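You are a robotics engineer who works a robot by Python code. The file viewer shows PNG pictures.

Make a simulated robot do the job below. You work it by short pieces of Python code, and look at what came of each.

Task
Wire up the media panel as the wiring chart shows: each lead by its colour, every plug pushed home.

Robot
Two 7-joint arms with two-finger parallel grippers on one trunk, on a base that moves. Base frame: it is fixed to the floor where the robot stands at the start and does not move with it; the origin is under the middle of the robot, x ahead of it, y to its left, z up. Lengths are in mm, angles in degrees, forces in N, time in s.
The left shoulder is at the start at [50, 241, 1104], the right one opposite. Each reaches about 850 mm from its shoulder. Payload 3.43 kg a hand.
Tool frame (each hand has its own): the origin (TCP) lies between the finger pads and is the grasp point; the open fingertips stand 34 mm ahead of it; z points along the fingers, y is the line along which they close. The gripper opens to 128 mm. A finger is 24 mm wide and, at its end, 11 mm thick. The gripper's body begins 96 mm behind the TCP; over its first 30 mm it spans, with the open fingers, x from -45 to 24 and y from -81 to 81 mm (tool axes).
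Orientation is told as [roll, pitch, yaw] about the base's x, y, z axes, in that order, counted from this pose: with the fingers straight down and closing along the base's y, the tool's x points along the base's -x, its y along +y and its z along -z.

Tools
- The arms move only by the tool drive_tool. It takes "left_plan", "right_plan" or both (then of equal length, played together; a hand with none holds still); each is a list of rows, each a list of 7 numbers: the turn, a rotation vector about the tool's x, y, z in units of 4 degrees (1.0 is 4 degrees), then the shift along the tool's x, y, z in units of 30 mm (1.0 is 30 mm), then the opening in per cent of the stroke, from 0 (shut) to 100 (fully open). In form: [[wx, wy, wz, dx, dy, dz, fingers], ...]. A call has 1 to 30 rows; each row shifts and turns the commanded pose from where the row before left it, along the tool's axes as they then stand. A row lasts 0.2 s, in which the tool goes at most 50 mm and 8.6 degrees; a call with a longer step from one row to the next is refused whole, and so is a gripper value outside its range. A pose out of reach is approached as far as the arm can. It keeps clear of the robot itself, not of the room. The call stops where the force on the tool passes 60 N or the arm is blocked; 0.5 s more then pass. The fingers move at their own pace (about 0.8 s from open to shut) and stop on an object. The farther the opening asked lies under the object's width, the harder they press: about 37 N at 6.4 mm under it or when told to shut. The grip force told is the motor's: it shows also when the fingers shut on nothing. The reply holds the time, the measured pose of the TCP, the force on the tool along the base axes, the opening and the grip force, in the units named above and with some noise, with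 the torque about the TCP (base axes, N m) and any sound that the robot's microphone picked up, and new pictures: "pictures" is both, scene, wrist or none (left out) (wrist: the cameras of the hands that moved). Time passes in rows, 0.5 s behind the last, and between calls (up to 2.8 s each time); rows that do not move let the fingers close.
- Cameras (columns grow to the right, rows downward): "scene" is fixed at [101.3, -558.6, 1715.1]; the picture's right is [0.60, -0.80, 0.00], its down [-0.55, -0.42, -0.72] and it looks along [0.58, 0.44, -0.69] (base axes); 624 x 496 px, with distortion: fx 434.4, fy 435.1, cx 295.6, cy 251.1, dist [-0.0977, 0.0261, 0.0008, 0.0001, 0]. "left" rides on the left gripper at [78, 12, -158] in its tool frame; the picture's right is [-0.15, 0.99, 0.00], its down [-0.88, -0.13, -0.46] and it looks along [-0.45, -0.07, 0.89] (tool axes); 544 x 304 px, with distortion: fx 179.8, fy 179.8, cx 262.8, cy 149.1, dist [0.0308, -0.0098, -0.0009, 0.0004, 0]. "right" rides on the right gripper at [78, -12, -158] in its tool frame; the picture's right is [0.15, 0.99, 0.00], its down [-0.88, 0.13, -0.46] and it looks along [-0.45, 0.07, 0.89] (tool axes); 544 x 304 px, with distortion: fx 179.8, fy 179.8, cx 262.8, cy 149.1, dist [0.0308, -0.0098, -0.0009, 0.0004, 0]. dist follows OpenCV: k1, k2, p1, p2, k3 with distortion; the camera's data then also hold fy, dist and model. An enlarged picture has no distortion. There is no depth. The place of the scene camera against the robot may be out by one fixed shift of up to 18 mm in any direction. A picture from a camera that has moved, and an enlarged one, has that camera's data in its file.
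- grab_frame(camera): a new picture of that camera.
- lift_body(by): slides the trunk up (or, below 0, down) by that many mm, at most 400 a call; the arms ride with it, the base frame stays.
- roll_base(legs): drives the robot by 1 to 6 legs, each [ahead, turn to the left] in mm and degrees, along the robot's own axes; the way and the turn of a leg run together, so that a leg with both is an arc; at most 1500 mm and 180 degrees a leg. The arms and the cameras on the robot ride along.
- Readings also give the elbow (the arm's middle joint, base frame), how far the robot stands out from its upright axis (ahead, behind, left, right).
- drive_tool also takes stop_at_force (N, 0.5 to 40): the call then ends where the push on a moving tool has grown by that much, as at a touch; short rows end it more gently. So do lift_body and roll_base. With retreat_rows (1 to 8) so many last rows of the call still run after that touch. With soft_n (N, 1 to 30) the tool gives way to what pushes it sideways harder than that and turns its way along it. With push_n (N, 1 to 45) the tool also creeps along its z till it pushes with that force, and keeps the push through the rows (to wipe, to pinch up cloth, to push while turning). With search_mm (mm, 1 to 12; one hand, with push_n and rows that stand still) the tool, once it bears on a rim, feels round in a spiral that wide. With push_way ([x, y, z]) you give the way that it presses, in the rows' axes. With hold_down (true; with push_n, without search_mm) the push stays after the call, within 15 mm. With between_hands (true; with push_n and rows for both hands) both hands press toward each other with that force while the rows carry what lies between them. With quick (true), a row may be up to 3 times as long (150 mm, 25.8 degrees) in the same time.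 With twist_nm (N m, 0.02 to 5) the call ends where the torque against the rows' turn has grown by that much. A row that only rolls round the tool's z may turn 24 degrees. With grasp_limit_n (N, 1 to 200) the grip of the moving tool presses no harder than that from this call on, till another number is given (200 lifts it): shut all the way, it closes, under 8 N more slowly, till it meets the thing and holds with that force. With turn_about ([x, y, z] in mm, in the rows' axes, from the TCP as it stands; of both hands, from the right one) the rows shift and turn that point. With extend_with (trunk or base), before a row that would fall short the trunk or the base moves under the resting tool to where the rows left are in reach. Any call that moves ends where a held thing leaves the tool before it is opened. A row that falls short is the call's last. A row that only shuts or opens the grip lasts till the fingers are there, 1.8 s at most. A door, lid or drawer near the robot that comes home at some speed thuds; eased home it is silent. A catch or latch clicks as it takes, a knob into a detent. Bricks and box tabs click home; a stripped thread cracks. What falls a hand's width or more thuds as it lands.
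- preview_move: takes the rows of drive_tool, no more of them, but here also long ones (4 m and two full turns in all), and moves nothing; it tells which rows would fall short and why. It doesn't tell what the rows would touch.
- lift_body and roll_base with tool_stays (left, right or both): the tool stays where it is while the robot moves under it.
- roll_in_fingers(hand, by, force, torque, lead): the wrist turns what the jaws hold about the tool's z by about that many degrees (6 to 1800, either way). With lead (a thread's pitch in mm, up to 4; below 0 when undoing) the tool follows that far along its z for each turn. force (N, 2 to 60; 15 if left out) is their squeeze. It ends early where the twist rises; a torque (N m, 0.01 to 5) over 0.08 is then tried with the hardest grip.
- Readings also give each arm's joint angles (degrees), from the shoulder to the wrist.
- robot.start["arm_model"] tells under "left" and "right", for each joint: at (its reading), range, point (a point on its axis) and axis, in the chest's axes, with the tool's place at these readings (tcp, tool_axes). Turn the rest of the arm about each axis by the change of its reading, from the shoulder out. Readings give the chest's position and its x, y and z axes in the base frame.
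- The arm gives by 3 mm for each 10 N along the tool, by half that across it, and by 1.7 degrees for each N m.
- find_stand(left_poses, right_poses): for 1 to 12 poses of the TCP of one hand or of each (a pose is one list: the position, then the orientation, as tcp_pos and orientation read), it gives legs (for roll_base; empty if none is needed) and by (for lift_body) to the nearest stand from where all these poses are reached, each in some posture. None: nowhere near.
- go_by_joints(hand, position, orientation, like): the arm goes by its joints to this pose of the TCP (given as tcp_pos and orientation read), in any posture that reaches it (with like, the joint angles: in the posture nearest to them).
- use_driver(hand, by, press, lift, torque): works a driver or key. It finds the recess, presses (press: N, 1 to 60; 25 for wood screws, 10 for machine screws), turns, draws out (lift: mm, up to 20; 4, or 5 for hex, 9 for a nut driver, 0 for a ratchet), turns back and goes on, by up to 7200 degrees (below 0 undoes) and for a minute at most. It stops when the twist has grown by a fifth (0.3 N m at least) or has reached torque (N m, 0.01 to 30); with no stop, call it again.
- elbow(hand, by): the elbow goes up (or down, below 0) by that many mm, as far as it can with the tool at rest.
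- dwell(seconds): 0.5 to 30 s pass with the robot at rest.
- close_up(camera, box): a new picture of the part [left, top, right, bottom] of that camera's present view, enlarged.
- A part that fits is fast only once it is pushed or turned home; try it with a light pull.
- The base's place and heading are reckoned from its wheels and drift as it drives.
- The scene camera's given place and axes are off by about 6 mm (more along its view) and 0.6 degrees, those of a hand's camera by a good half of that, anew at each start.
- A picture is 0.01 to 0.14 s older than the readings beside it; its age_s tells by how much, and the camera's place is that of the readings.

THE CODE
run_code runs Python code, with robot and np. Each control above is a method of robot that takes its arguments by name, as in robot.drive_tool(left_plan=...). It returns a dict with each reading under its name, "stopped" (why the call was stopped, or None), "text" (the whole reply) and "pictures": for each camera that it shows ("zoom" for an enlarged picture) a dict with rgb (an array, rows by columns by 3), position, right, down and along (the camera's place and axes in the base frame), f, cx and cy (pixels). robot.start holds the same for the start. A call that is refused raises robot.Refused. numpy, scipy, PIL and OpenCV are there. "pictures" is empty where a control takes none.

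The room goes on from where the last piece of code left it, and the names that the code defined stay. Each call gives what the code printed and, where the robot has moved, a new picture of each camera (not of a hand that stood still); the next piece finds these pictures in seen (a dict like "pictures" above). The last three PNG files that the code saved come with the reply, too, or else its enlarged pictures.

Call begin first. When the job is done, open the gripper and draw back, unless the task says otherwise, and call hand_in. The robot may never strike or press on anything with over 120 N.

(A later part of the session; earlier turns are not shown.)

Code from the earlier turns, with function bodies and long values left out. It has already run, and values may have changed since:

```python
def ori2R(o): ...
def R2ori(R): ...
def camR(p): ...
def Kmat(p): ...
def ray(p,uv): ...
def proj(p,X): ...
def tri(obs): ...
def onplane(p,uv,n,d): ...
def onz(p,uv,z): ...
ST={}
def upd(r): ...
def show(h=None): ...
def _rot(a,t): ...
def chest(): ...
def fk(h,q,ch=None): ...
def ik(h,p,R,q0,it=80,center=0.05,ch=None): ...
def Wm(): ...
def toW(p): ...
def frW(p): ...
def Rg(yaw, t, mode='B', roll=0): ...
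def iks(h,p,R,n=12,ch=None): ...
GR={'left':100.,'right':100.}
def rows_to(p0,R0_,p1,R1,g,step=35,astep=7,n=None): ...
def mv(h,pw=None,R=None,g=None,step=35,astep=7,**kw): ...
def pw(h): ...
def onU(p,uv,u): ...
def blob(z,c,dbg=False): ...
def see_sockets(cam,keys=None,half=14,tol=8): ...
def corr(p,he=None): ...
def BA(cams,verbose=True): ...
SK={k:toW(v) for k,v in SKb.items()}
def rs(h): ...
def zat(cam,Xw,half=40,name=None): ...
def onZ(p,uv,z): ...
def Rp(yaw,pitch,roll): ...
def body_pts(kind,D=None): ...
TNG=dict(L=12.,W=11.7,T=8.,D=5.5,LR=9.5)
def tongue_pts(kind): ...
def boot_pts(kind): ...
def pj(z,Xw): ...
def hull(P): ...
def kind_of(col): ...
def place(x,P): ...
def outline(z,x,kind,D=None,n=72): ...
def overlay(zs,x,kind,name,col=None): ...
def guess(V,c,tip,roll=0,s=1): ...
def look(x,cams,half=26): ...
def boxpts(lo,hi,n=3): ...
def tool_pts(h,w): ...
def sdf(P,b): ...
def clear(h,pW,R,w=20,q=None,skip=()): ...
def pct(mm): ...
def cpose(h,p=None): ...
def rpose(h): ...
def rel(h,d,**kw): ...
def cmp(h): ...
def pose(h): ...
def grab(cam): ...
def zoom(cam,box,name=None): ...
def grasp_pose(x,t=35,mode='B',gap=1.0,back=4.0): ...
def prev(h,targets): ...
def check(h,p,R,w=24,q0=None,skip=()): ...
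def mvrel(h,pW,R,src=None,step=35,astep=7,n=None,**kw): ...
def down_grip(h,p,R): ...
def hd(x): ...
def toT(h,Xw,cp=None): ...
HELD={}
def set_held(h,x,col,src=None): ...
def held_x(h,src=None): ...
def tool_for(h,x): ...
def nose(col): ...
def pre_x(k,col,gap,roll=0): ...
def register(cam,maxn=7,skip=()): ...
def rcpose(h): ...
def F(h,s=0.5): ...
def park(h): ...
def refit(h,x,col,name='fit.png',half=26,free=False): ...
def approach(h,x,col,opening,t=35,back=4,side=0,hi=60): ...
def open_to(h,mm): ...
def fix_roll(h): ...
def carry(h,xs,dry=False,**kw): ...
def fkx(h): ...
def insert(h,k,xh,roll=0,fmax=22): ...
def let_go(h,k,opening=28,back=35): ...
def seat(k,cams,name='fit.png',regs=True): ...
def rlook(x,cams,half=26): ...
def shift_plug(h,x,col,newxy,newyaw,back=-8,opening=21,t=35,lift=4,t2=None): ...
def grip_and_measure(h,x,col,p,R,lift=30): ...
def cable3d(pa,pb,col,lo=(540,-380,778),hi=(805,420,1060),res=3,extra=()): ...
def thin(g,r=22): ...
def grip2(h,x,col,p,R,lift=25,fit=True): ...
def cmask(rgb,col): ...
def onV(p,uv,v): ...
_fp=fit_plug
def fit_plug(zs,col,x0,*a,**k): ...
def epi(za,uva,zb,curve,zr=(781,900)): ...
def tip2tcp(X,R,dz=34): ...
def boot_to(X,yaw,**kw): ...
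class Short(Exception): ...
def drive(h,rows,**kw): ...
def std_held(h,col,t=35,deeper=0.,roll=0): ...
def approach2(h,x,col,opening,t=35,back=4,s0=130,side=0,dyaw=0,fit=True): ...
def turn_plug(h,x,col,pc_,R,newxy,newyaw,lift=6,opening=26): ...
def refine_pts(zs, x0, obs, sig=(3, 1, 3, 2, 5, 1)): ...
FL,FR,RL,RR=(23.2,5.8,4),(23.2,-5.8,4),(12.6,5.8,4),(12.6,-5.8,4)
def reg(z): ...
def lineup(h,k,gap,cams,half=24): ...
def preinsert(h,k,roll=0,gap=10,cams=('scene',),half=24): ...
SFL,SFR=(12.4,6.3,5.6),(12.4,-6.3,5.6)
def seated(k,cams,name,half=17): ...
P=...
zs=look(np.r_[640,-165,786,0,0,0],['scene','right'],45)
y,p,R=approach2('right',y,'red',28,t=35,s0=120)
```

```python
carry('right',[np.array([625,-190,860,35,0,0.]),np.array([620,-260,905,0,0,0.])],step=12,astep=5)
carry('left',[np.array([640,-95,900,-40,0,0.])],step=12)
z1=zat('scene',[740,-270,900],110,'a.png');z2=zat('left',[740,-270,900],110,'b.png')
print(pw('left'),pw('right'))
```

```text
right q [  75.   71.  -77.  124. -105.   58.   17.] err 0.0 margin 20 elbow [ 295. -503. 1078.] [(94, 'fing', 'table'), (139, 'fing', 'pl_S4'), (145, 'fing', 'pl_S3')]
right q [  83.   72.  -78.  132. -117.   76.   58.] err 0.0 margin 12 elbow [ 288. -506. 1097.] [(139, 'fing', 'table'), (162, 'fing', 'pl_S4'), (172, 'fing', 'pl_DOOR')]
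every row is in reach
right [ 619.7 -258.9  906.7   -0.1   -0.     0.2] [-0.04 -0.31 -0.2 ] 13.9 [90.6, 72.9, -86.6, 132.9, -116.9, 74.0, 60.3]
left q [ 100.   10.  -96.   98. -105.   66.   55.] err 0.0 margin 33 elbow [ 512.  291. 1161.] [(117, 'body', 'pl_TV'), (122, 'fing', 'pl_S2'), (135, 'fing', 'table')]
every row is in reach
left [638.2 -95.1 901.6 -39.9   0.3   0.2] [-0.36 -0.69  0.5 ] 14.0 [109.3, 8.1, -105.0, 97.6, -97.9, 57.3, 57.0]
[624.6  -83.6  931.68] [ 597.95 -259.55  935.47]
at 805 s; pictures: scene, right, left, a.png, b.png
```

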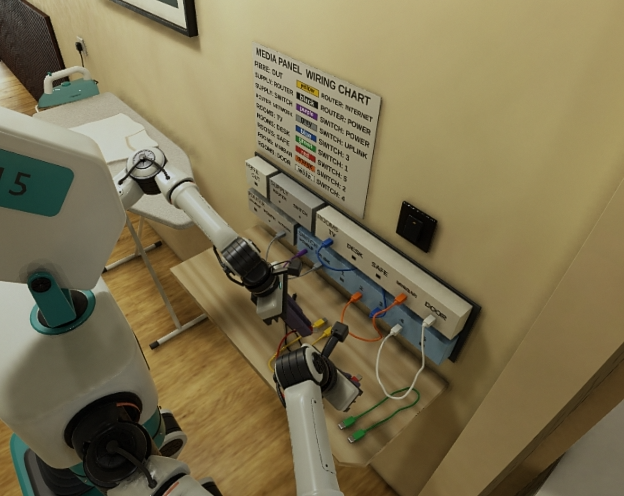

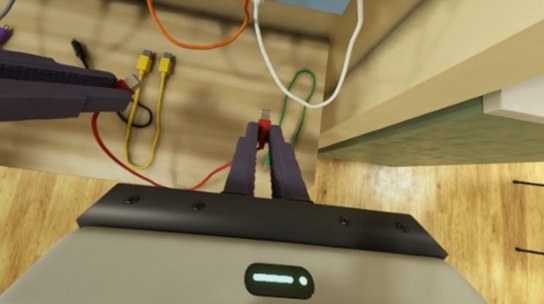

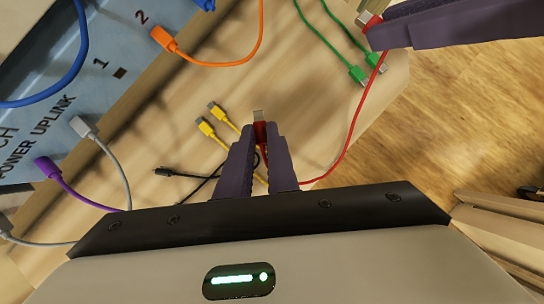

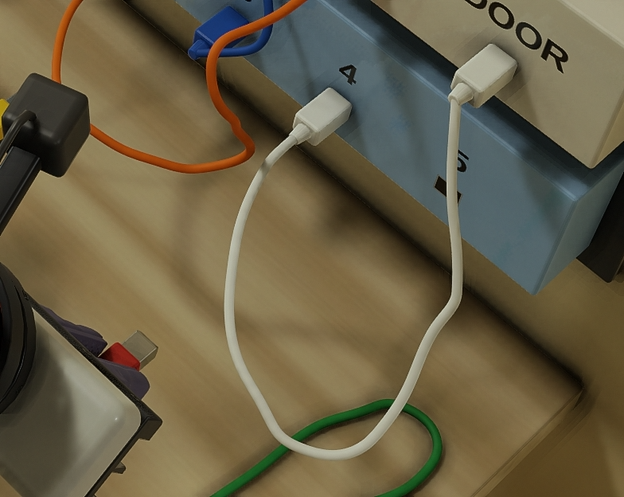

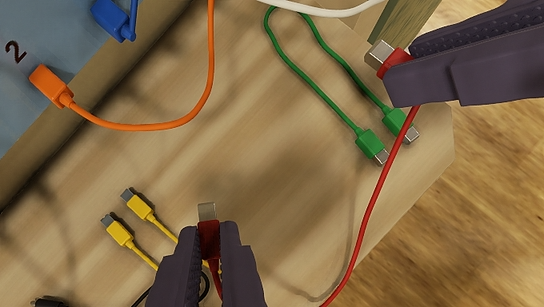

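```python
def curve3(Va,pa,Vb,pb,tol=1.5):
    pb=np.array(pb,float);s=np.r_[0,np.cumsum(np.linalg.norm(np.diff(pb,axis=0),axis=1))];t=np.linspace(0,s[-1],200)
    Q=np.c_[np.interp(t,s,pb[:,0]),np.interp(t,s,pb[:,1])]
    for a in pa:
        rs=[tri([(Va,a),(Vb,q)]) for q in Q];e=np.array([r[1][0] for r in rs])
        idx=[i for i in range(len(e)) if e[i]<tol and e[i]<=e[max(i-1,0)] and e[i]<=e[min(i+1,len(e)-1)]]
        print(a,[toW(rs[i][0]).round().tolist() for i in idx])
Vr=corr(grab('right'))
curve3(z1,[(238,230),(229,300),(240,370),(275,430),(330,455),(375,445),(410,385),(435,330),(457,295),(455,220),(455,160)],Vr,[(257,5),(257,30),(265,60),(280,88),(300,103),(315,106),(332,98),(343,75),(350,50),(360,25),(361,0)])
```

```text
(238, 230) [[720.0, -245.0, 902.0], [641.0, -291.0, 1032.0]]
(229, 300) [[695.0, -264.0, 893.0], [633.0, -299.0, 1000.0]]
(240, 370) [[673.0, -291.0, 892.0], [644.0, -306.0, 944.0]]
(275, 430) [[682.0, -311.0, 857.0]]
(330, 455) [[769.0, -302.0, 714.0], [681.0, -338.0, 875.0]]
(375, 445) [[856.0, -288.0, 601.0], [695.0, -350.0, 884.0]]
(410, 385) [[945.0, -260.0, 527.0], [714.0, -348.0, 910.0]]
(435, 330) [[1013.0, -237.0, 492.0], [729.0, -343.0, 933.0]]
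(457, 295) [[1060.0, -225.0, 467.0], [741.0, -342.0, 945.0]]
(455, 220) [[1055.0, -207.0, 545.0]]
(455, 160) [[1019.0, -207.0, 644.0]]
at 805 s; pictures: none, as the robot has not moved
```

```python
carry('left',[np.array([660,-115,915,-50,20,0.])],step=12,astep=4)
carry('right',[np.array([660,-280,950,0,0,0.]),np.array([735,-292,940,0,0,0.]),np.array([755,-294,908,0,0,0.])],step=12,stop_at_force=4)
xh,zs=preinsert('right','S5',0,10,cams=('left',))
```

```text
left q [  88.   20.  -91.  107. -129.   53.   52.] err 0.0 margin 35 elbow [ 506.  344. 1096.] [(106, 'body', 'pl_TV'), (106, 'fing', 'pl_S2'), (125, 'fing', 'pl_S3')]
every row is in reach
left [ 661.9 -115.   913.3  -49.9   20.    -0.2] [ 0.16 -0.27  0.1 ] 14.0 [103.8, 17.4, -107.4, 106.8, -126.8, 40.5, 64.8]
right q [  95.   70.  -82.  122. -108.   77.   50.] err 0.0 margin 22 elbow [ 302. -500. 1117.] [(121, 'fing', 'pl_DOOR'), (126, 'fing', 'pl_MINI'), (139, 'fing', 'pl_S4')]
right q [  94.   61.  -84.  104. -109.   72.   42.] err 0.0 margin 40 elbow [ 345. -479. 1117.] [(54, 'fing', 'pl_DOOR'), (68, 'fing', 'pl_MINI'), (78, 'fing', 'pl_S4')]
right q [  90.   59.  -85.  100. -112.   68.   42.] err 0.0 margin 44 elbow [ 356. -473. 1104.] [(48, 'fing', 'pl_S4'), (57, 'fing', 'pl_DOOR'), (59, 'fing', 'panel')]
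every row is in reach
right [ 754.3 -293.   909.1   -0.1    0.1   -0.2] [-0.59 -0.12 -0.7 ] 13.9 [89.8, 58.8, -84.9, 101.0, -112.1, 68.0, 42.3]
right q [  90.   56.  -86.   95. -111.   66.   40.] err 0.0 margin 49 elbow [ 370. -465. 1105.] [(38, 'fing', 'pl_S4'), (39, 'fing', 'panel'), (41, 'body', 'pl_DOOR')]
reg right ['S5'] [ 0.31 -0.23  0.15 -0.01 -0.01 -0.  ] res 0.0
reg left ['DESK', 'S1'] [-0.15  0.16 -0.85  0.01  0.02  0.  ] res 0.01
held rel [-10.6  -0.9  -0.2  -0.1  -0.2   0.2] F [-0.1   0.17 -0.18]
at 818 s; pictures: scene, right, left, fit.png
```

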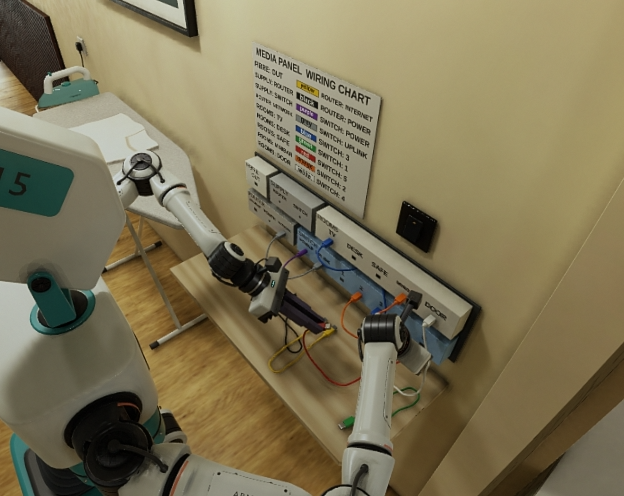

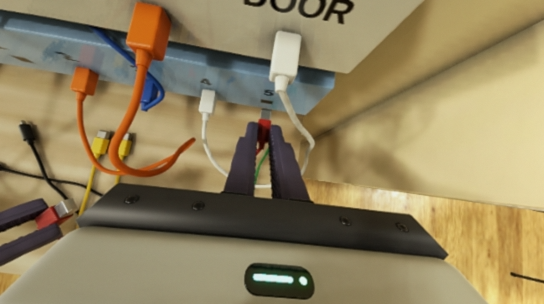

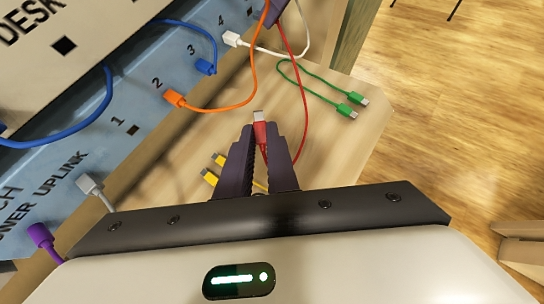

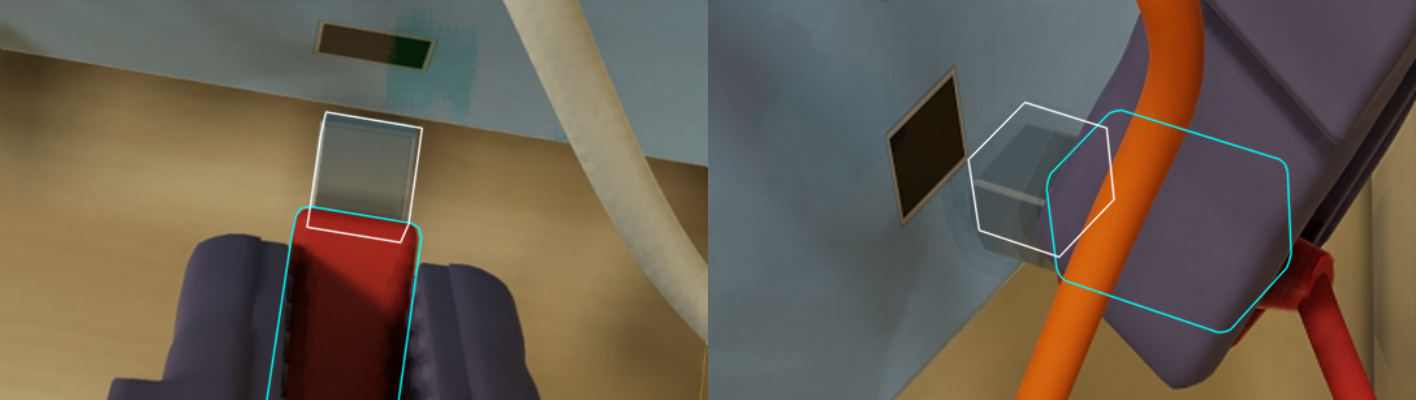

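```python
s=zs[1]['rgb'].shape[0]/400;W0=int(zs[0]['rgb'].shape[1]*400/zs[0]['rgb'].shape[0])
print(s,W0)
for z in zs: print('socket px (400 scale)',proj(z,frW(SK['S5']))[0]/s)
```

```text
0.7675 708
socket px (400 scale) [375.24  46.14]
socket px (400 scale) [218.6  145.32]
at 818 s; pictures: none, as the robot has not moved
```

```python
print(FL,FR,SFL,SFR,RL,RR,TNG)
x2=refine_pts(zs,xh,[(0,SFL,(326,113)),(0,SFR,(421,128)),(1,SFL,(972,181)),(1,SFR,(1025,121)),(1,(-22.6,0,0),(1320,268))],sig=(3,1,3,2,8,1)) if SFL[0]>20 else refine_pts(zs,xh,[(0,FL,(326,113)),(0,FR,(421,128)),(1,FL,(972,181)),(1,FR,(1025,121))],sig=(3,1,3,2,8,1))
overlay(zs,x2,'flat','a.png');print(x2)
for z in zs: print(pj(z,place(x2,np.array([[-22.6,0,0],[-20,0,0.]])))/s)
```

```text
(23.2, 5.8, 4) (23.2, -5.8, 4) (12.4, 6.3, 5.6) (12.4, -6.3, 5.6) (12.6, 5.8, 4) (12.6, -5.8, 4) {'L': 12.0, 'W': 11.7, 'T': 8.0, 'D': 5.5, 'LR': 9.0}
moved [ 1.7 -0.4 -0.9  0.5 -3.8 -0.6] res [ 0.1  0.3  0.   0.2 -0.4 -0.2 -0.1  0.1]
[ 776.81 -295.37  903.3     0.4    -3.98   -0.47]
[[322.77 496.18]
 [325.6  474.85]]
[[613.82 260.79]
 [594.8  256.32]]
at 818 s; pictures: a.png
```

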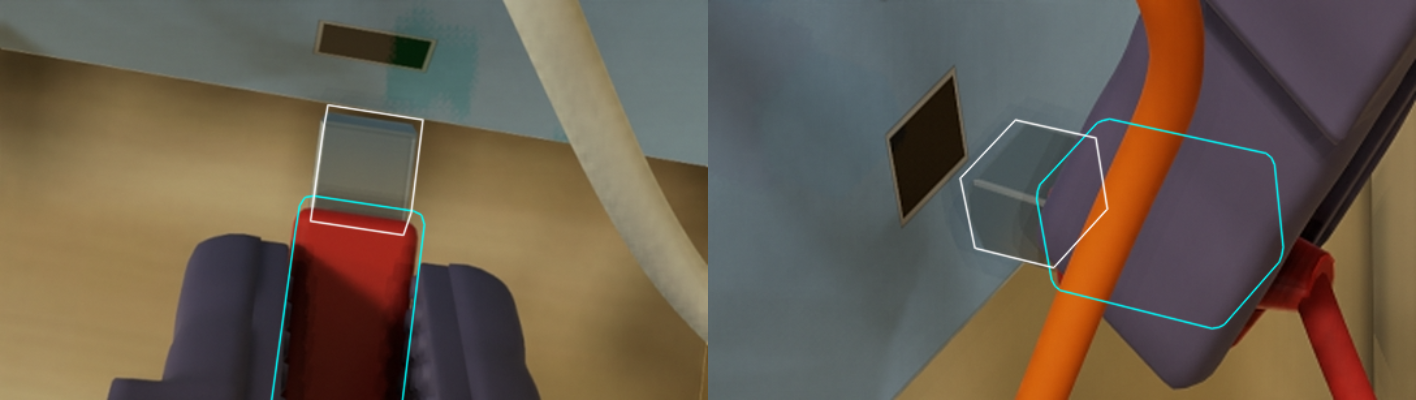

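```python
x2=refine_pts(zs,xh,[(0,FL,(321,122)),(0,FR,(417,135)),(1,FL,(975,183)),(1,FR,(1027,125)),(1,RL,(1046,202)),(1,(-22.6,0,0),(1318,272))],sig=(3,1,3,2,8,1))
overlay(zs,x2,'flat','a.png');print(x2)
```

```text
moved [ 0.9  0.3 -1.1 -0.2 -3.2 -0.6] res [ 0.1 -0.2 -0.1  0.2 -0.4  0.   0.2  0.1 -0.4 -0.1  0.8  0. ]
[ 775.97 -294.61  903.12   -0.32   -3.36   -0.4 ]
at 818 s; pictures: a.png
```

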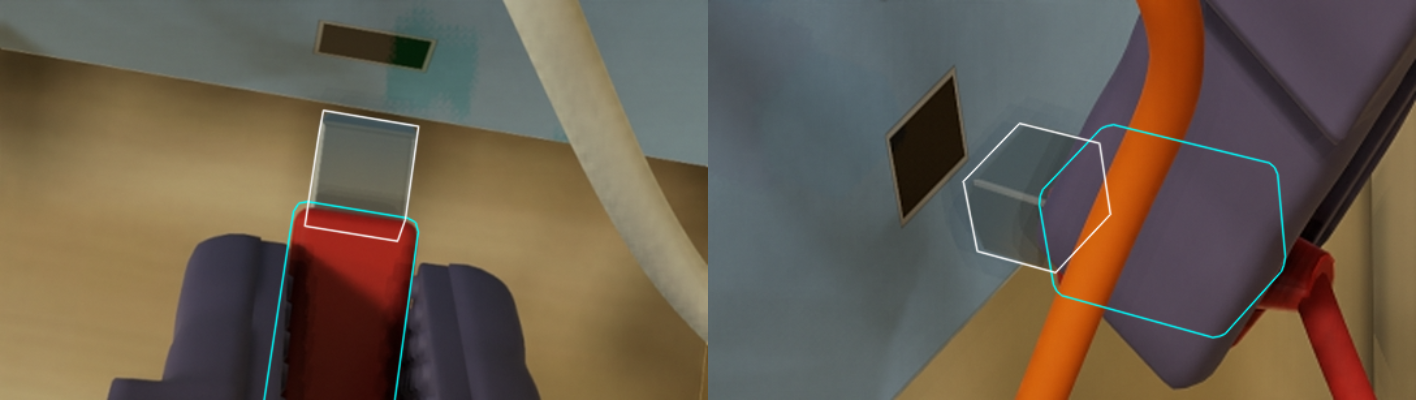

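```python
x2[5]=xh[5]
set_held('right',x2,'red',rcpose('right'))
xh,zs=preinsert('right','S5',0,8,cams=('left',))
```

```text
right q [  88.   58.  -85.   98. -115.   64.   42.] err 0.0 margin 46 elbow [ 362. -471. 1100.] [(39, 'fing', 'panel'), (39, 'fing', 'pl_S4'), (44, 'fing', 'pl_DOOR')]
reg right ['S5', 'S1'] [-0.18  1.22 -0.72  0.03  0.02 -0.02] res 0.01
reg left ['DESK', 'S1'] [-0.18  0.14 -0.76  0.02  0.02  0.  ] res 0.01
held rel [-9.  -0.2 -1.2  0.1  0.2 -0.1] F [ 0.04  0.16 -0.2 ]
at 820 s; pictures: scene, right, fit.png
```

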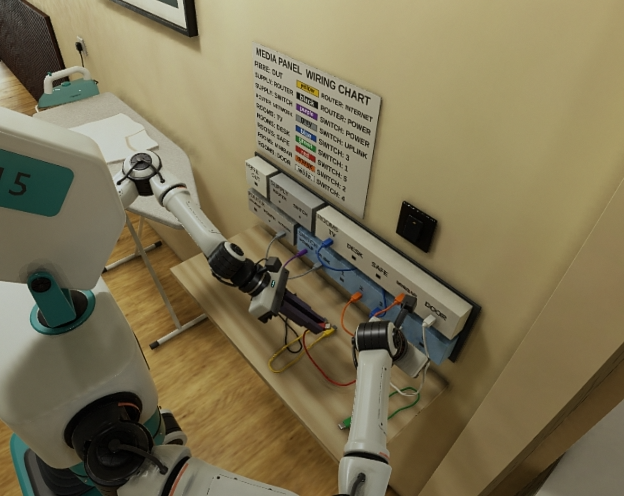

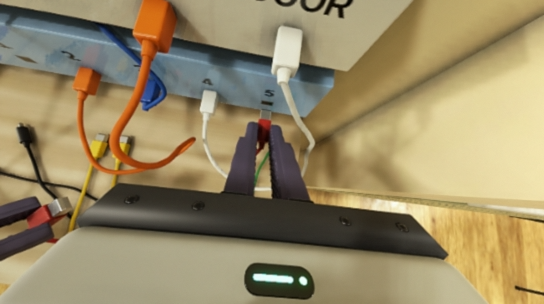

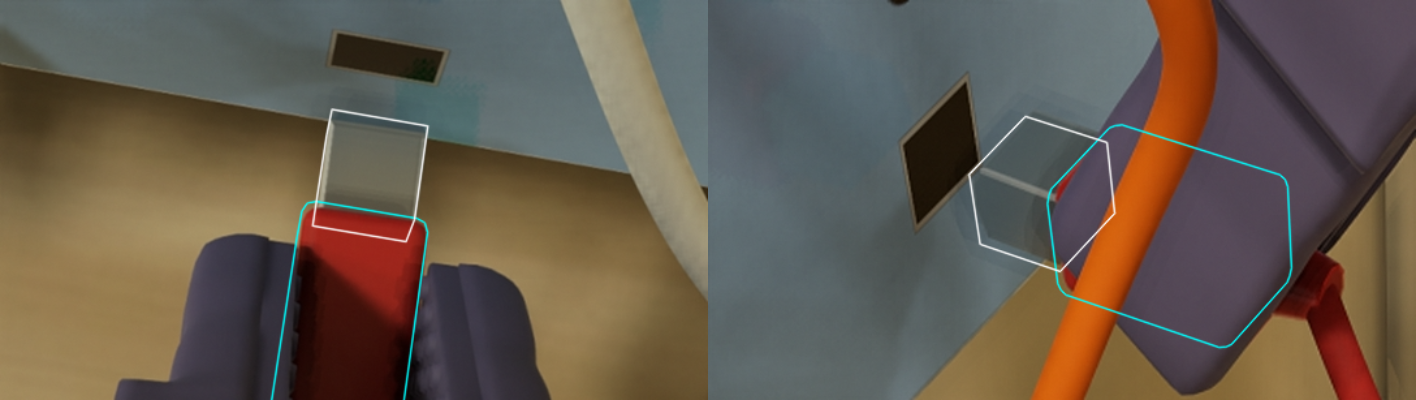

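```python
ok=insert('right','S5',xh+[0,0,.3,0,0,0],0,fmax=20)
if ok:
    let_go('right','S5',opening=24,back=35)
    register('left');x,zs=seated('S5',['right','left'],'a.png')
```

```text
[(-1.9, 0.3, -0.3, 0.3), (0.5, -0.0, -0.3, -0.1), (0.8, -0.2, -0.3, -1.2), (2.6, 1.5, -0.2, -1.7), (3.8, 4.2, 0.8, -2.3), (6.1, 3.6, -0.4, -1.3), (6.8, 5.6, -0.4, -2.0), (7.6, 9.3, -0.9, -0.6), (9.5, 8.7, -1.8, -0.5), (11.6, 8.3, 0.0, -0.9), (12.1, 12.5, 0.2, 0.4), (12.5, 17.2, -1.2, 0.2), (12.2, 18.8, -0.7, 1.0), (13.1, 23.3, 0.0, 1.6)]
home [13.12  0.61  0.1 ] 13.9
eased to [-2.58 -1.04 -1.57]
reg left ['DESK', 'S1'] [-0.13  0.15 -0.88  0.02  0.02  0.  ] res 0.01
   (not registered: right )
at 843 s; pictures: scene, right, a.png
```

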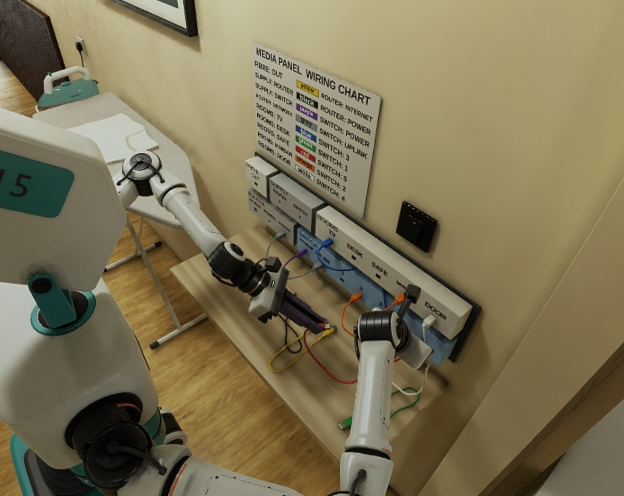

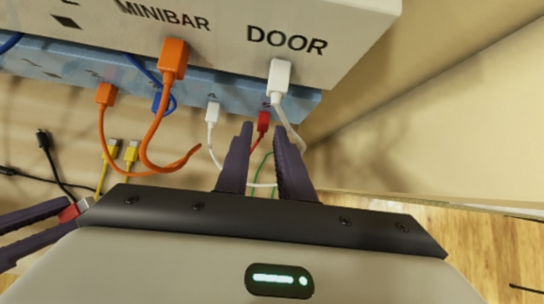

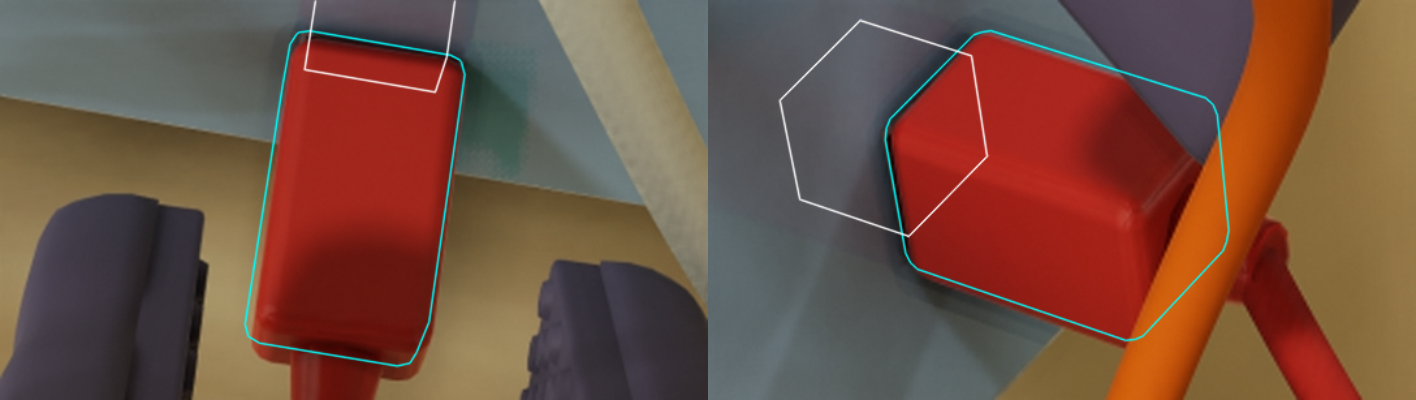

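```python
rel('right',[-60,0,40],step=15)
mv('right',[560,-370,990],Rg(50,45,'B'),step=25)
for x in [[675,-135,786,-10,0,0],[675,-135,786,-20,0,0],[660,-130,786,0,0,0]]:
    x=np.array(x,float);carry('left',[x],dry=True)
    p,R=grasp_pose(x,35,back=4);check('right',p,R,28)
```

```text
left q [  88.  -11. -103.   73. -119.   72.   84.] err 0.0 margin 12 elbow [ 502.  180. 1087.] [(21, 'fing', 'table'), (83, 'body', 'table'), (113, 'cam', 'pl_MINI')]
every row is in reach
right q [  86.   36. -103.  115. -136.   79.   96.] err 0.0 margin 28 elbow [ 443. -390. 1078.] [(21, 'fing', 'table'), (78, 'body', 'table'), (129, 'fing', 'pl_S2')]
left q [  87.   -7. -102.   77. -119.   67.   75.] err 0.0 margin 16 elbow [ 508.  203. 1085.] [(21, 'fing', 'table'), (83, 'body', 'table'), (118, 'body', 'pl_S2')]
every row is in reach
right q [  89.   30. -107.  111. -132.   83.  108.] err 0.0 margin 32 elbow [ 461. -362. 1094.] [(21, 'fing', 'table'), (78, 'body', 'table'), (124, 'fing', 'pl_S2')]
left q [  88.  -14. -104.   72. -118.   77.   95.] err 0.0 margin 9 elbow [ 497.  163. 1089.] [(21, 'fing', 'table'), (83, 'body', 'table'), (123, 'cam', 'pl_MINI')]
every row is in reach
right q [  81.   42.  -98.  120. -139.   76.   85.] err 0.0 margin 24 elbow [ 421. -414. 1061.] [(21, 'fing', 'table'), (78, 'body', 'table'), (145, 'fing', 'pl_S2')]
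at 847 s; pictures: scene, right
```

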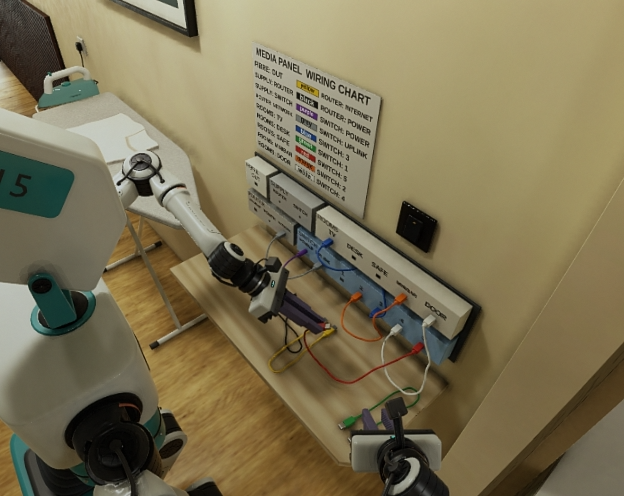

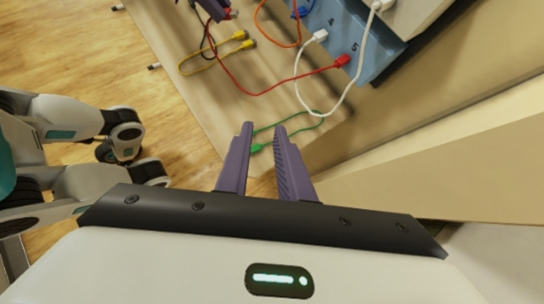

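```python
carry('left',[np.array([655,-125,880,-30,5,0.]),np.array([665,-140,795,-20,0,0.])],step=12,astep=4,stop_at_force=4)
rel('left',[0,0,-14],step=1.5,stop_at_force=2.5);xl=held_x('left');print(xl)
rel('left',[0,0,.5]);open_to('left',28)
zt=toW(pose('left')[1][:,2]);rel('left',-zt*60,step=10)
z=zat('left',xl[:3],45,'a.png');z2=zat('right',xl[:3],45,'b.png')
```

```text
left q [  99.    2.  -99.   94. -115.   66.   71.] err 0.0 margin 25 elbow [ 512.  250. 1149.] [(110, 'fing', 'pl_S2'), (113, 'fing', 'table'), (123, 'fing', 'pl_S3')]
left q [  89.   -7. -102.   79. -118.   68.   76.] err 0.0 margin 16 elbow [ 508.  200. 1092.] [(30, 'fing', 'table'), (92, 'body', 'table'), (126, 'fing', 'pl_S2')]
every row is in reach
left [ 665.7 -141.2  793.9  -20.2    0.3   -0.2] [ 0.8   0.58 -0.1 ] 14.0 [94.9, -9.2, -110.1, 78.2, -111.9, 61.5, 79.5]
STOP stopped in row 8 (left hand): the force on the tool changed by as much as was asked; the commanded pose now lies on the row's line, as far along as the tool got
[ 665.85 -140.09  787.31  -20.24    0.25   -0.1 ]
at 858 s; pictures: scene, left, a.png, b.png
```

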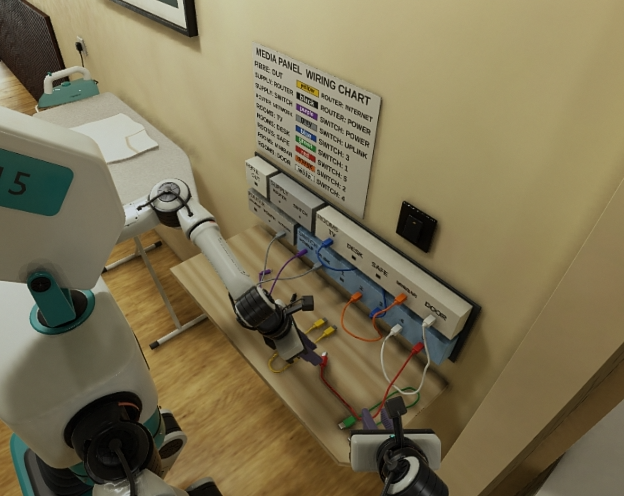

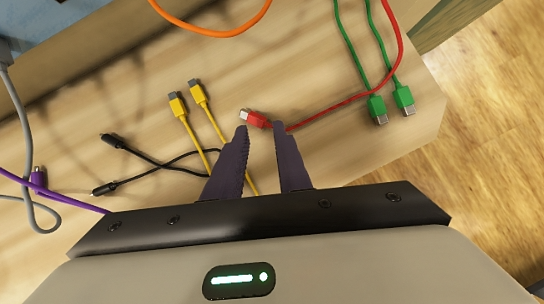

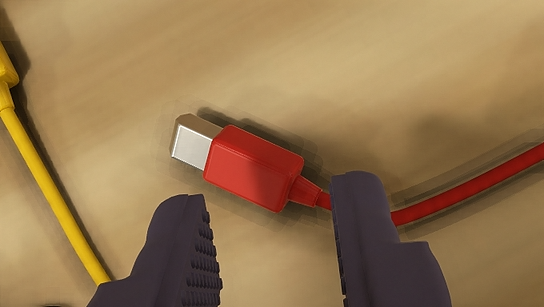

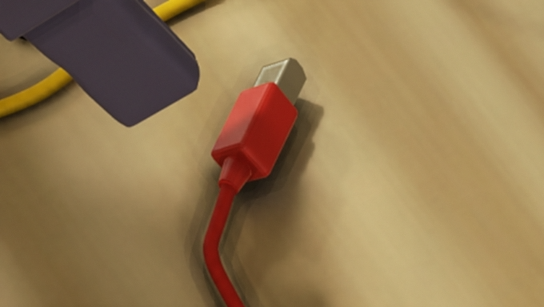

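```python
rel('left',[-20,20,50],step=15)
mv('left',[620,10,930],Rg(-50,35,'B'),step=25)
V=corr(grab('left'))
x0=np.array([660,-135,788,45,0,0.])
zs=look(x0,['left','right','scene'],35)
ya=fit_plug(zs,'red',x0,name='a.png',table=False)
yb=fit_plug(zs,'red',x0+[0,0,0,0,0,60],name='b.png',table=False)
yc=fit_plug(zs,'red',x0+[0,0,0,0,0,-60],name='c.png',table=False)
```

```text
red x [ 664.2 -133.4  789.5   36.9    0.4   34.9] low 780.7 med 0.26 inl 0.59 
red x [ 664.2 -133.4  789.5   36.9    0.4   34.9] low 780.7 med 0.26 inl 0.59 
red x [ 663.8 -133.1  790.    36.9    0.3  -20.4] low 782.1 med 0.19 inl 0.7
at 861 s; pictures: scene, left, a.png, b.png, c.png
```

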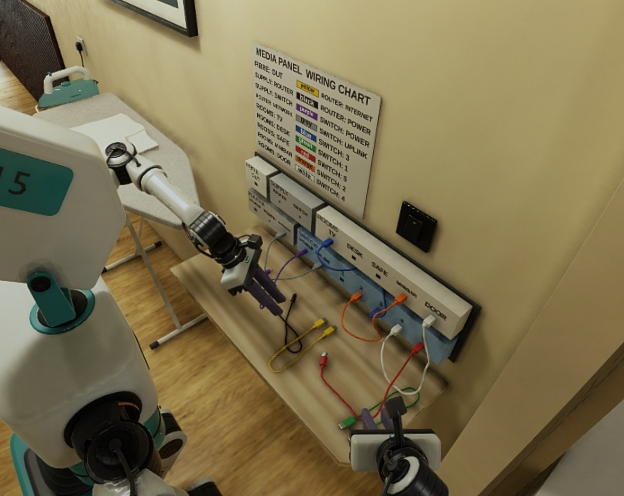

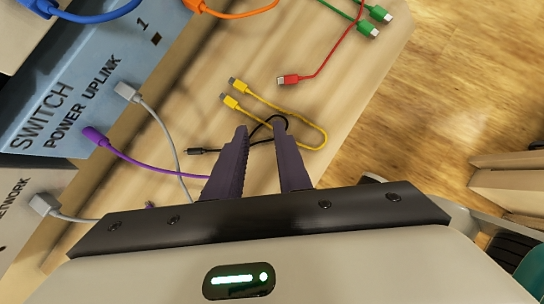

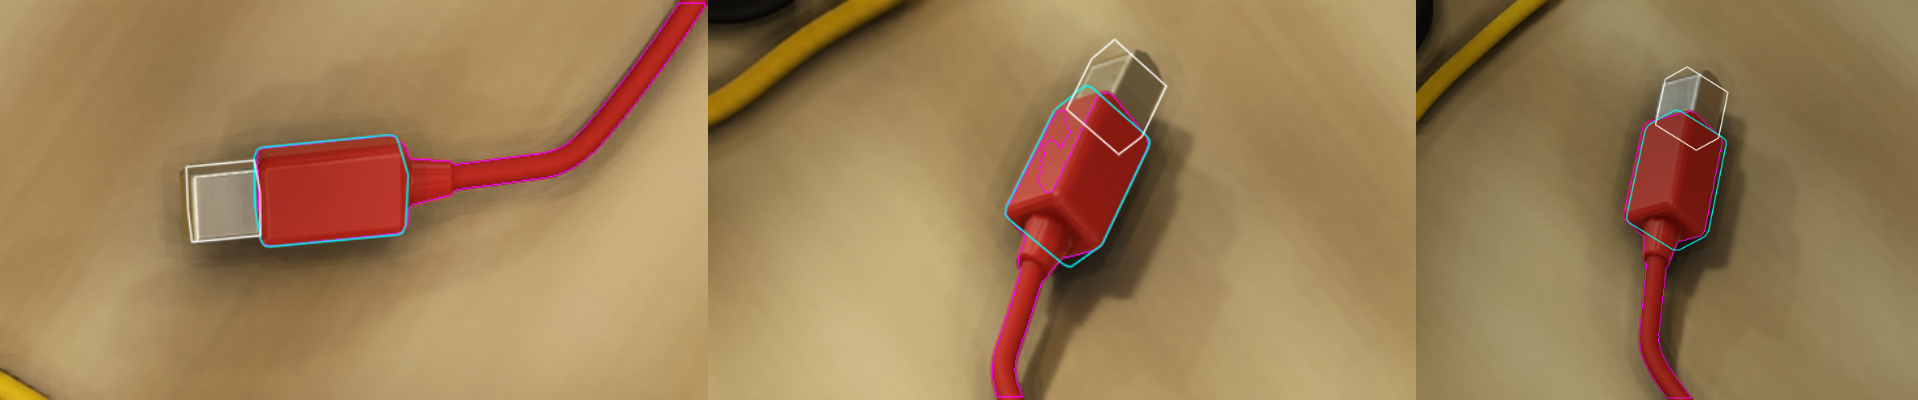

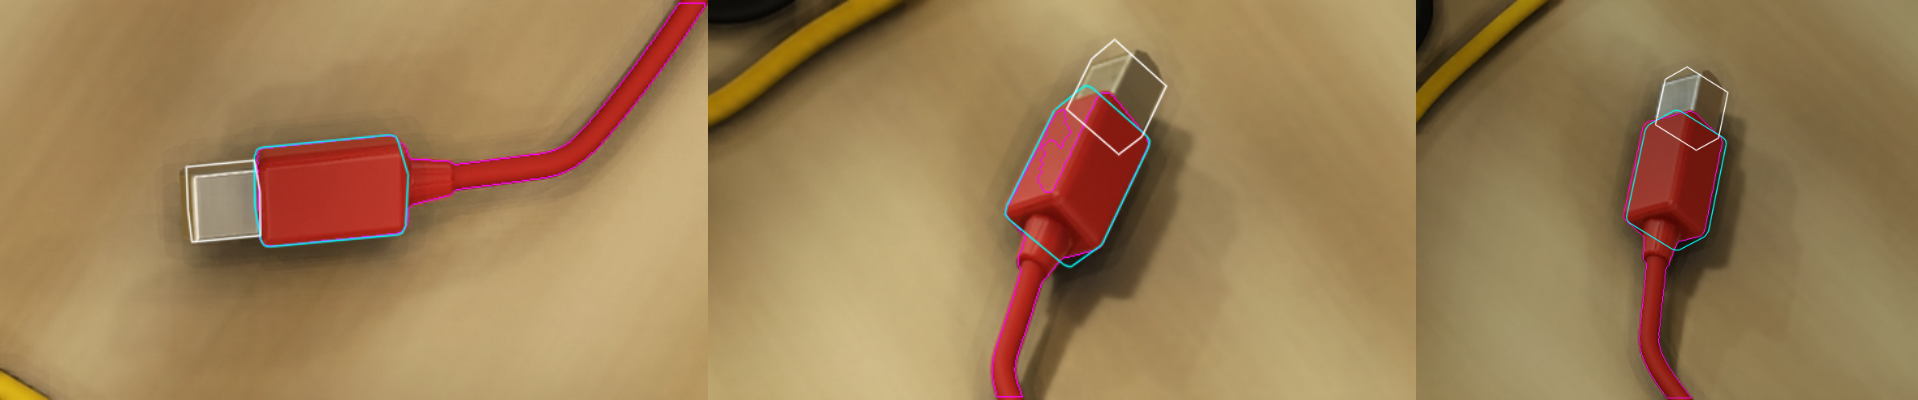

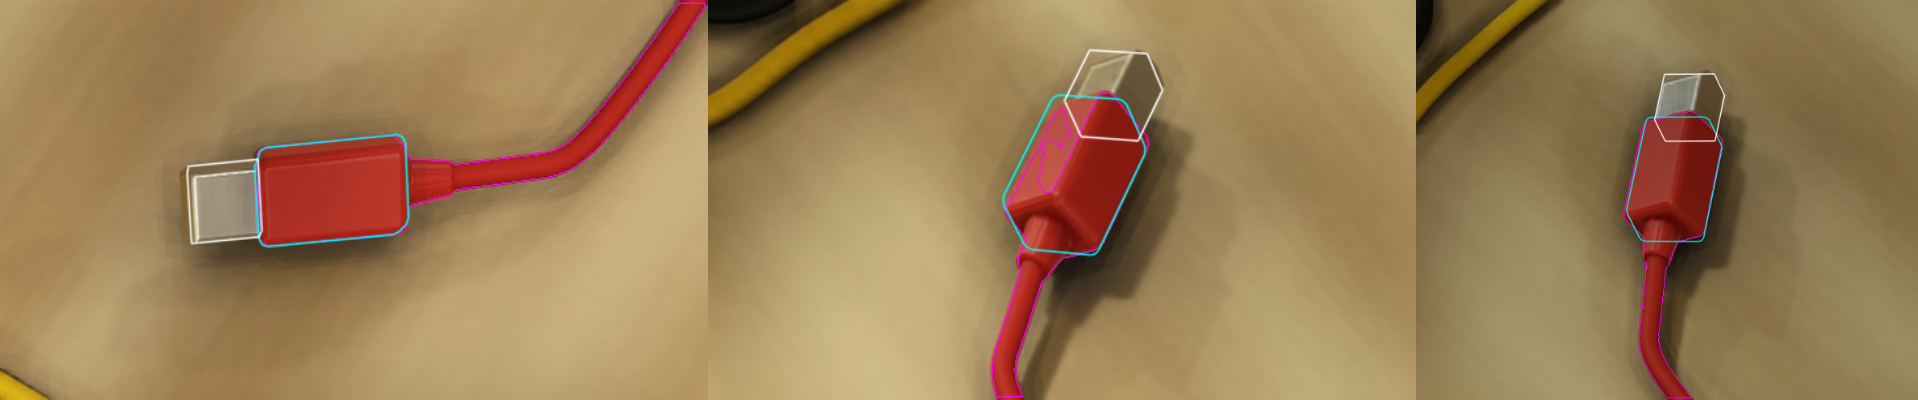

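```python
yd=fit_plug(zs[1:],'red',np.r_[yc[:5],-48],name='a.png',table=True)
for t in (25,):
    x=np.r_[664,-133,789.6,37,0,-45.];p,R=grasp_pose(np.r_[x[:5],0],t,back=2);check('right',p,R,28)
    set_held('right',x,'red',(frW(p),R))
    for ro in (0,):
        carry('right',[np.r_[740,-140,1005,0,0,ro],np.r_[797,-140,1005,0,0,ro]],dry=True)
```

```text
red x [ 665.4 -131.2  786.3   36.8    1.4  -39.6] low 777.2 med 0.09 inl 0.96 
right q [  75.   49.  -86.  108. -110.   63.   22.] err 0.0 margin 36 elbow [ 391. -441. 1053.] [(23, 'fing', 'table'), (88, 'body', 'pl_S4'), (88, 'body', 'table')]
right q [ 87.  54. -73.  92. -72.  58.  42.] err 0.0 margin 52 elbow [ 375. -460. 1102.] [(49, 'fing', 'pl_MINI'), (69, 'body', 'pl_MINI'), (69, 'fing', 'panel')]
right q [ 87.  45. -72.  75. -71.  61.  34.] err 0.0 margin 54 elbow [ 415. -424. 1101.] [(12, 'fing', 'panel'), (21, 'fing', 'pl_MINI'), (27, 'body', 'pl_DOOR')]
every row is in reach
at 861 s; pictures: scene, a.png
```

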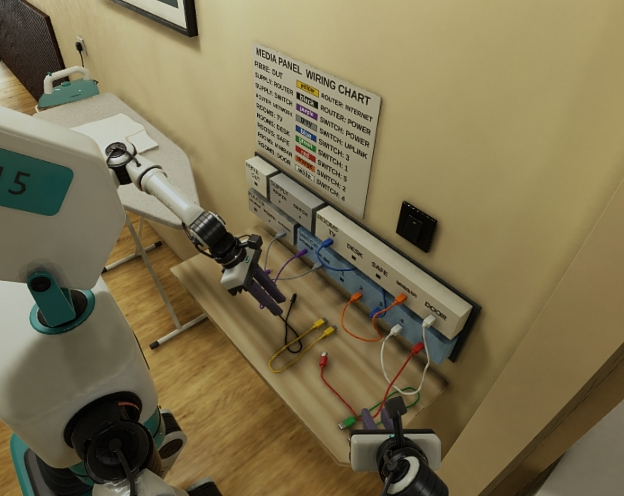

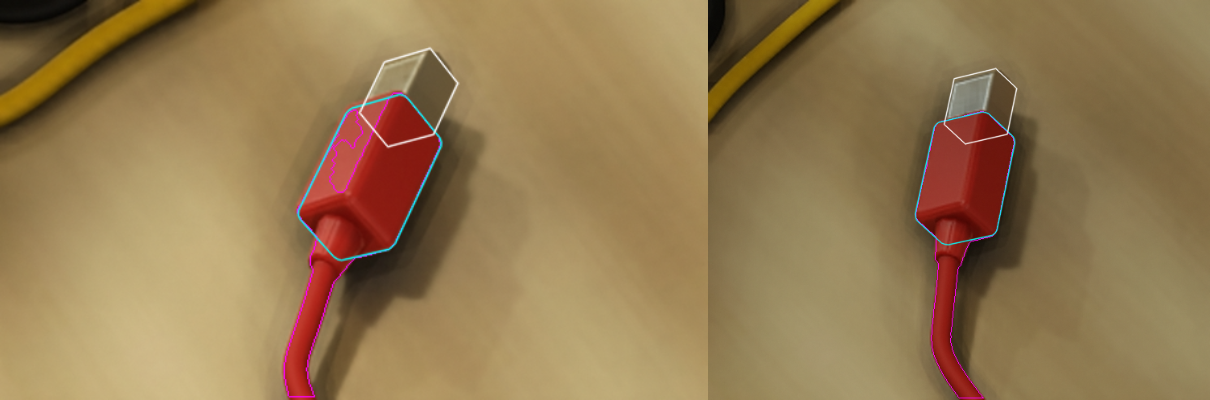

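```python
y=np.r_[664.5,-132.5,789.3,36.8,0,-40.]
mv('right',[570,-260,960],Rg(37,30,'B'),step=25)
y,p,R=approach2('right',y,'red',30,t=25,back=2,s0=110)
```

```text
right q [  75.   49.  -85.  107. -110.   63.   22.] err 0.0 margin 37 elbow [ 392. -440. 1051.] [(23, 'fing', 'table'), (88, 'body', 'pl_S4'), (88, 'body', 'table')]
red x [ 664.2 -133.2  789.3   37.    -0.   -39.8] low 780.4 med 0.04 inl 0.98 
red x [ 664.6 -133.8  789.3   37.1   -0.   -39.5] low 780.4 med 0.05 inl 0.97 
to go [-1.5 -0.3 27.1] w 29.9 [77.8, 51.0, -84.1, 110.2, -107.0, 66.1, 21.8] [-0.55 -0.32 -0.6 ]
at 865 s; pictures: scene, right, fit.png
```

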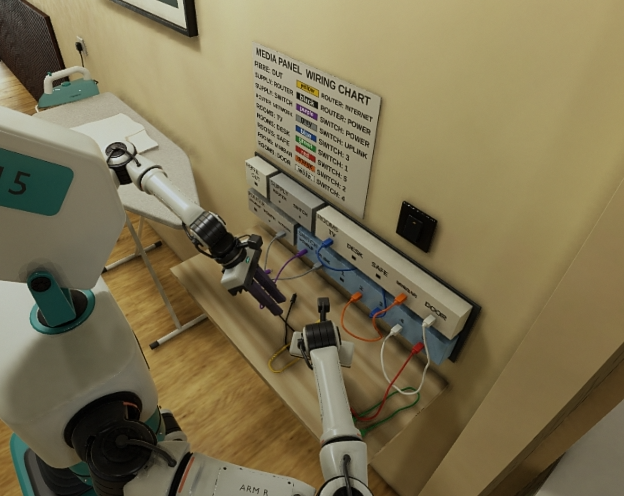

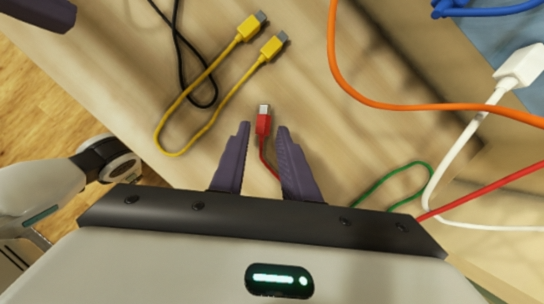

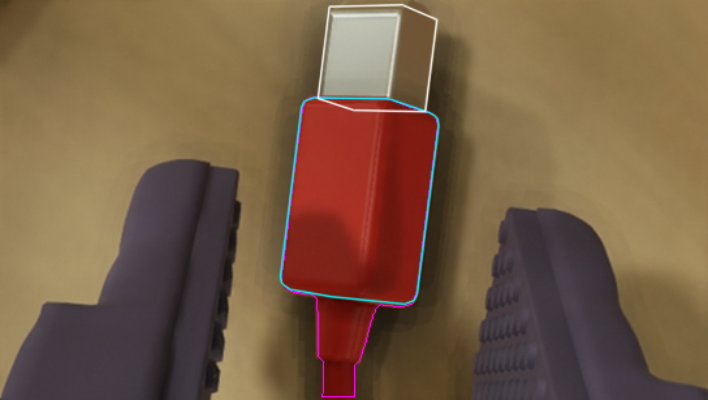

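```python
h='right';zt=Wm().T@R[:,2]
mvrel(h,p+[0,0,4]-zt*14,R,src=(cpose(h)[0],pose(h)[1]),step=8)
rel(h,zt*14,step=3,stop_at_force=4);print(ST['stopped'])
rel(h,[0,0,-8],step=1,stop_at_force=2.5);print('touch',pw(h)-p)
rel(h,[0,0,.8]);GR[h]=0.
drive(h,[[0,0,0,0,0,0,0.]]*2);print('grip',ST[h+'_gripper_width'],ST[h+'_grip_force'],ST[h+'_contact_force'])
robot.dwell(seconds=2);drive(h,[[0,0,0,0,0,0,0.]]);print(ST[h+'_gripper_width'])
zs=look(y,['right','left'],26);overlay(zs,y,'flat','a.png')
```

```text
None
STOP stopped in row 8 (right hand): the force on the tool changed by as much as was asked; the commanded pose now lies on the row's line, as far along as the tool got
touch [-0.76  0.56 -1.08]
grip 18.3 37.6 [0.4, 0.7, 0.3]
18.3
at 874 s; pictures: scene, right, a.png
```

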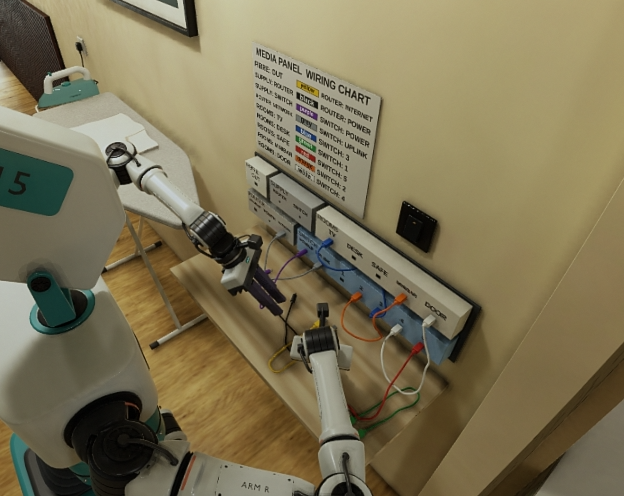

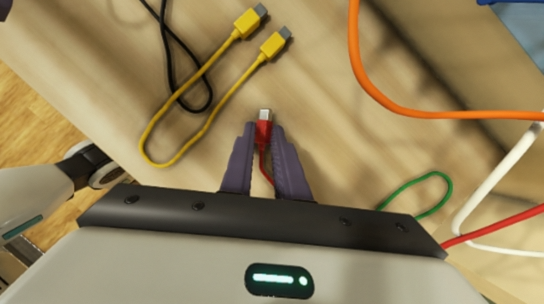

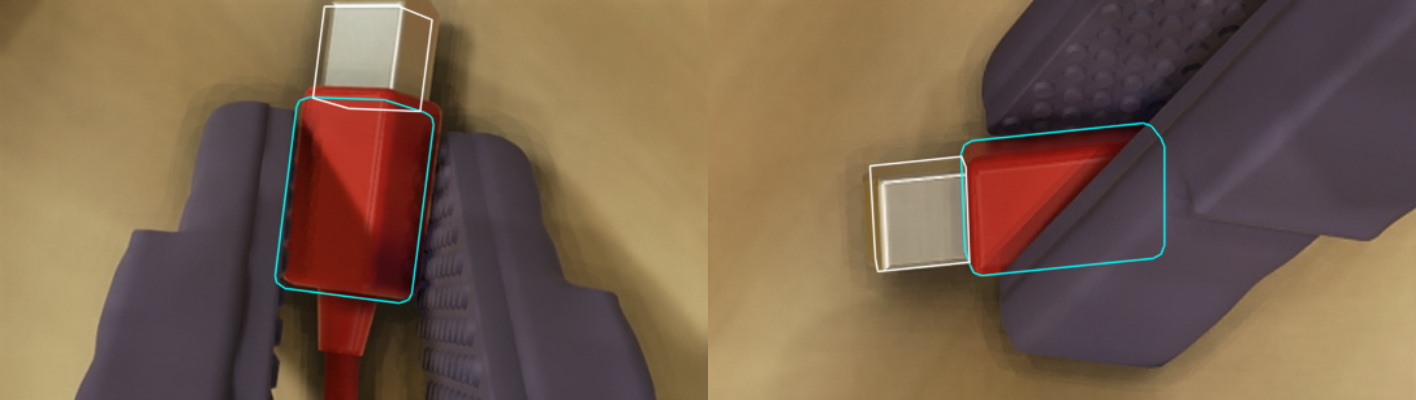

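```python
def ex(z,O):
    c=place(y,np.array([[-10.5,0,6],[8,0,6.]]));a,b=pj(z,c);s=(O-a)@(b-a)/((b-a)@(b-a));return (s>0)&(s<1)
xx=_fp([zs[0]],'red',y,sig=[20,20,.02,3,.02,5],table=False,name='a.png',excl=ex)
set_held('right',xx,'red',cpose('right'));print(HELD['right'])
rel('right',[0,0,30],step=10)
mv('left',[640,40,1060],Rg(-50,55,'B'),step=25)
carry('right',[np.r_[650,-135,880,25,0,-35],np.r_[660,-130,990,10,0,-15],np.r_[740,-138,1005,0,0,0]],step=15,astep=5)
print(ST['right_gripper_width'])
```

```text
red x [ 666.1 -133.5  789.3   36.5   -0.   -39.7] low 780.4 med 0.09 inl 0.85 
{'col': 'red', 'p': array([ 1.89, -0.48, 31.25]), 'R': array([[ 0.9 , -0.27,  0.34],
       [ 0.01, -0.77, -0.64],
       [ 0.43,  0.58, -0.69]])}
right q [  87.   52.  -84.  114. -101.   70.   37.] err 0.0 margin 30 elbow [ 385. -452. 1099.] [(111, 'fing', 'table'), (112, 'fing', 'pl_S3'), (117, 'body', 'pl_MINI')]
right q [ 95.  56. -77. 108. -82.  70.  47.] err 0.0 margin 36 elbow [ 368. -465. 1127.] [(118, 'fing', 'pl_MINI'), (136, 'body', 'pl_MINI'), (140, 'fing', 'pl_S3')]
right q [ 89.  53. -73.  93. -77.  61.  45.] err 0.0 margin 51 elbow [ 383. -454. 1108.] [(51, 'fing', 'pl_MINI'), (69, 'fing', 'panel'), (73, 'body', 'pl_MINI')]
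every row is in reach
right [ 740.2 -136.5 1004.1   -0.2    0.3    0.1] [-0.16  0.27 -0.3 ] 18.3 [83.7, 51.5, -66.4, 93.2, -81.2, 63.8, 46.4]
18.3
at 881 s; pictures: scene, right, left, a.png
```

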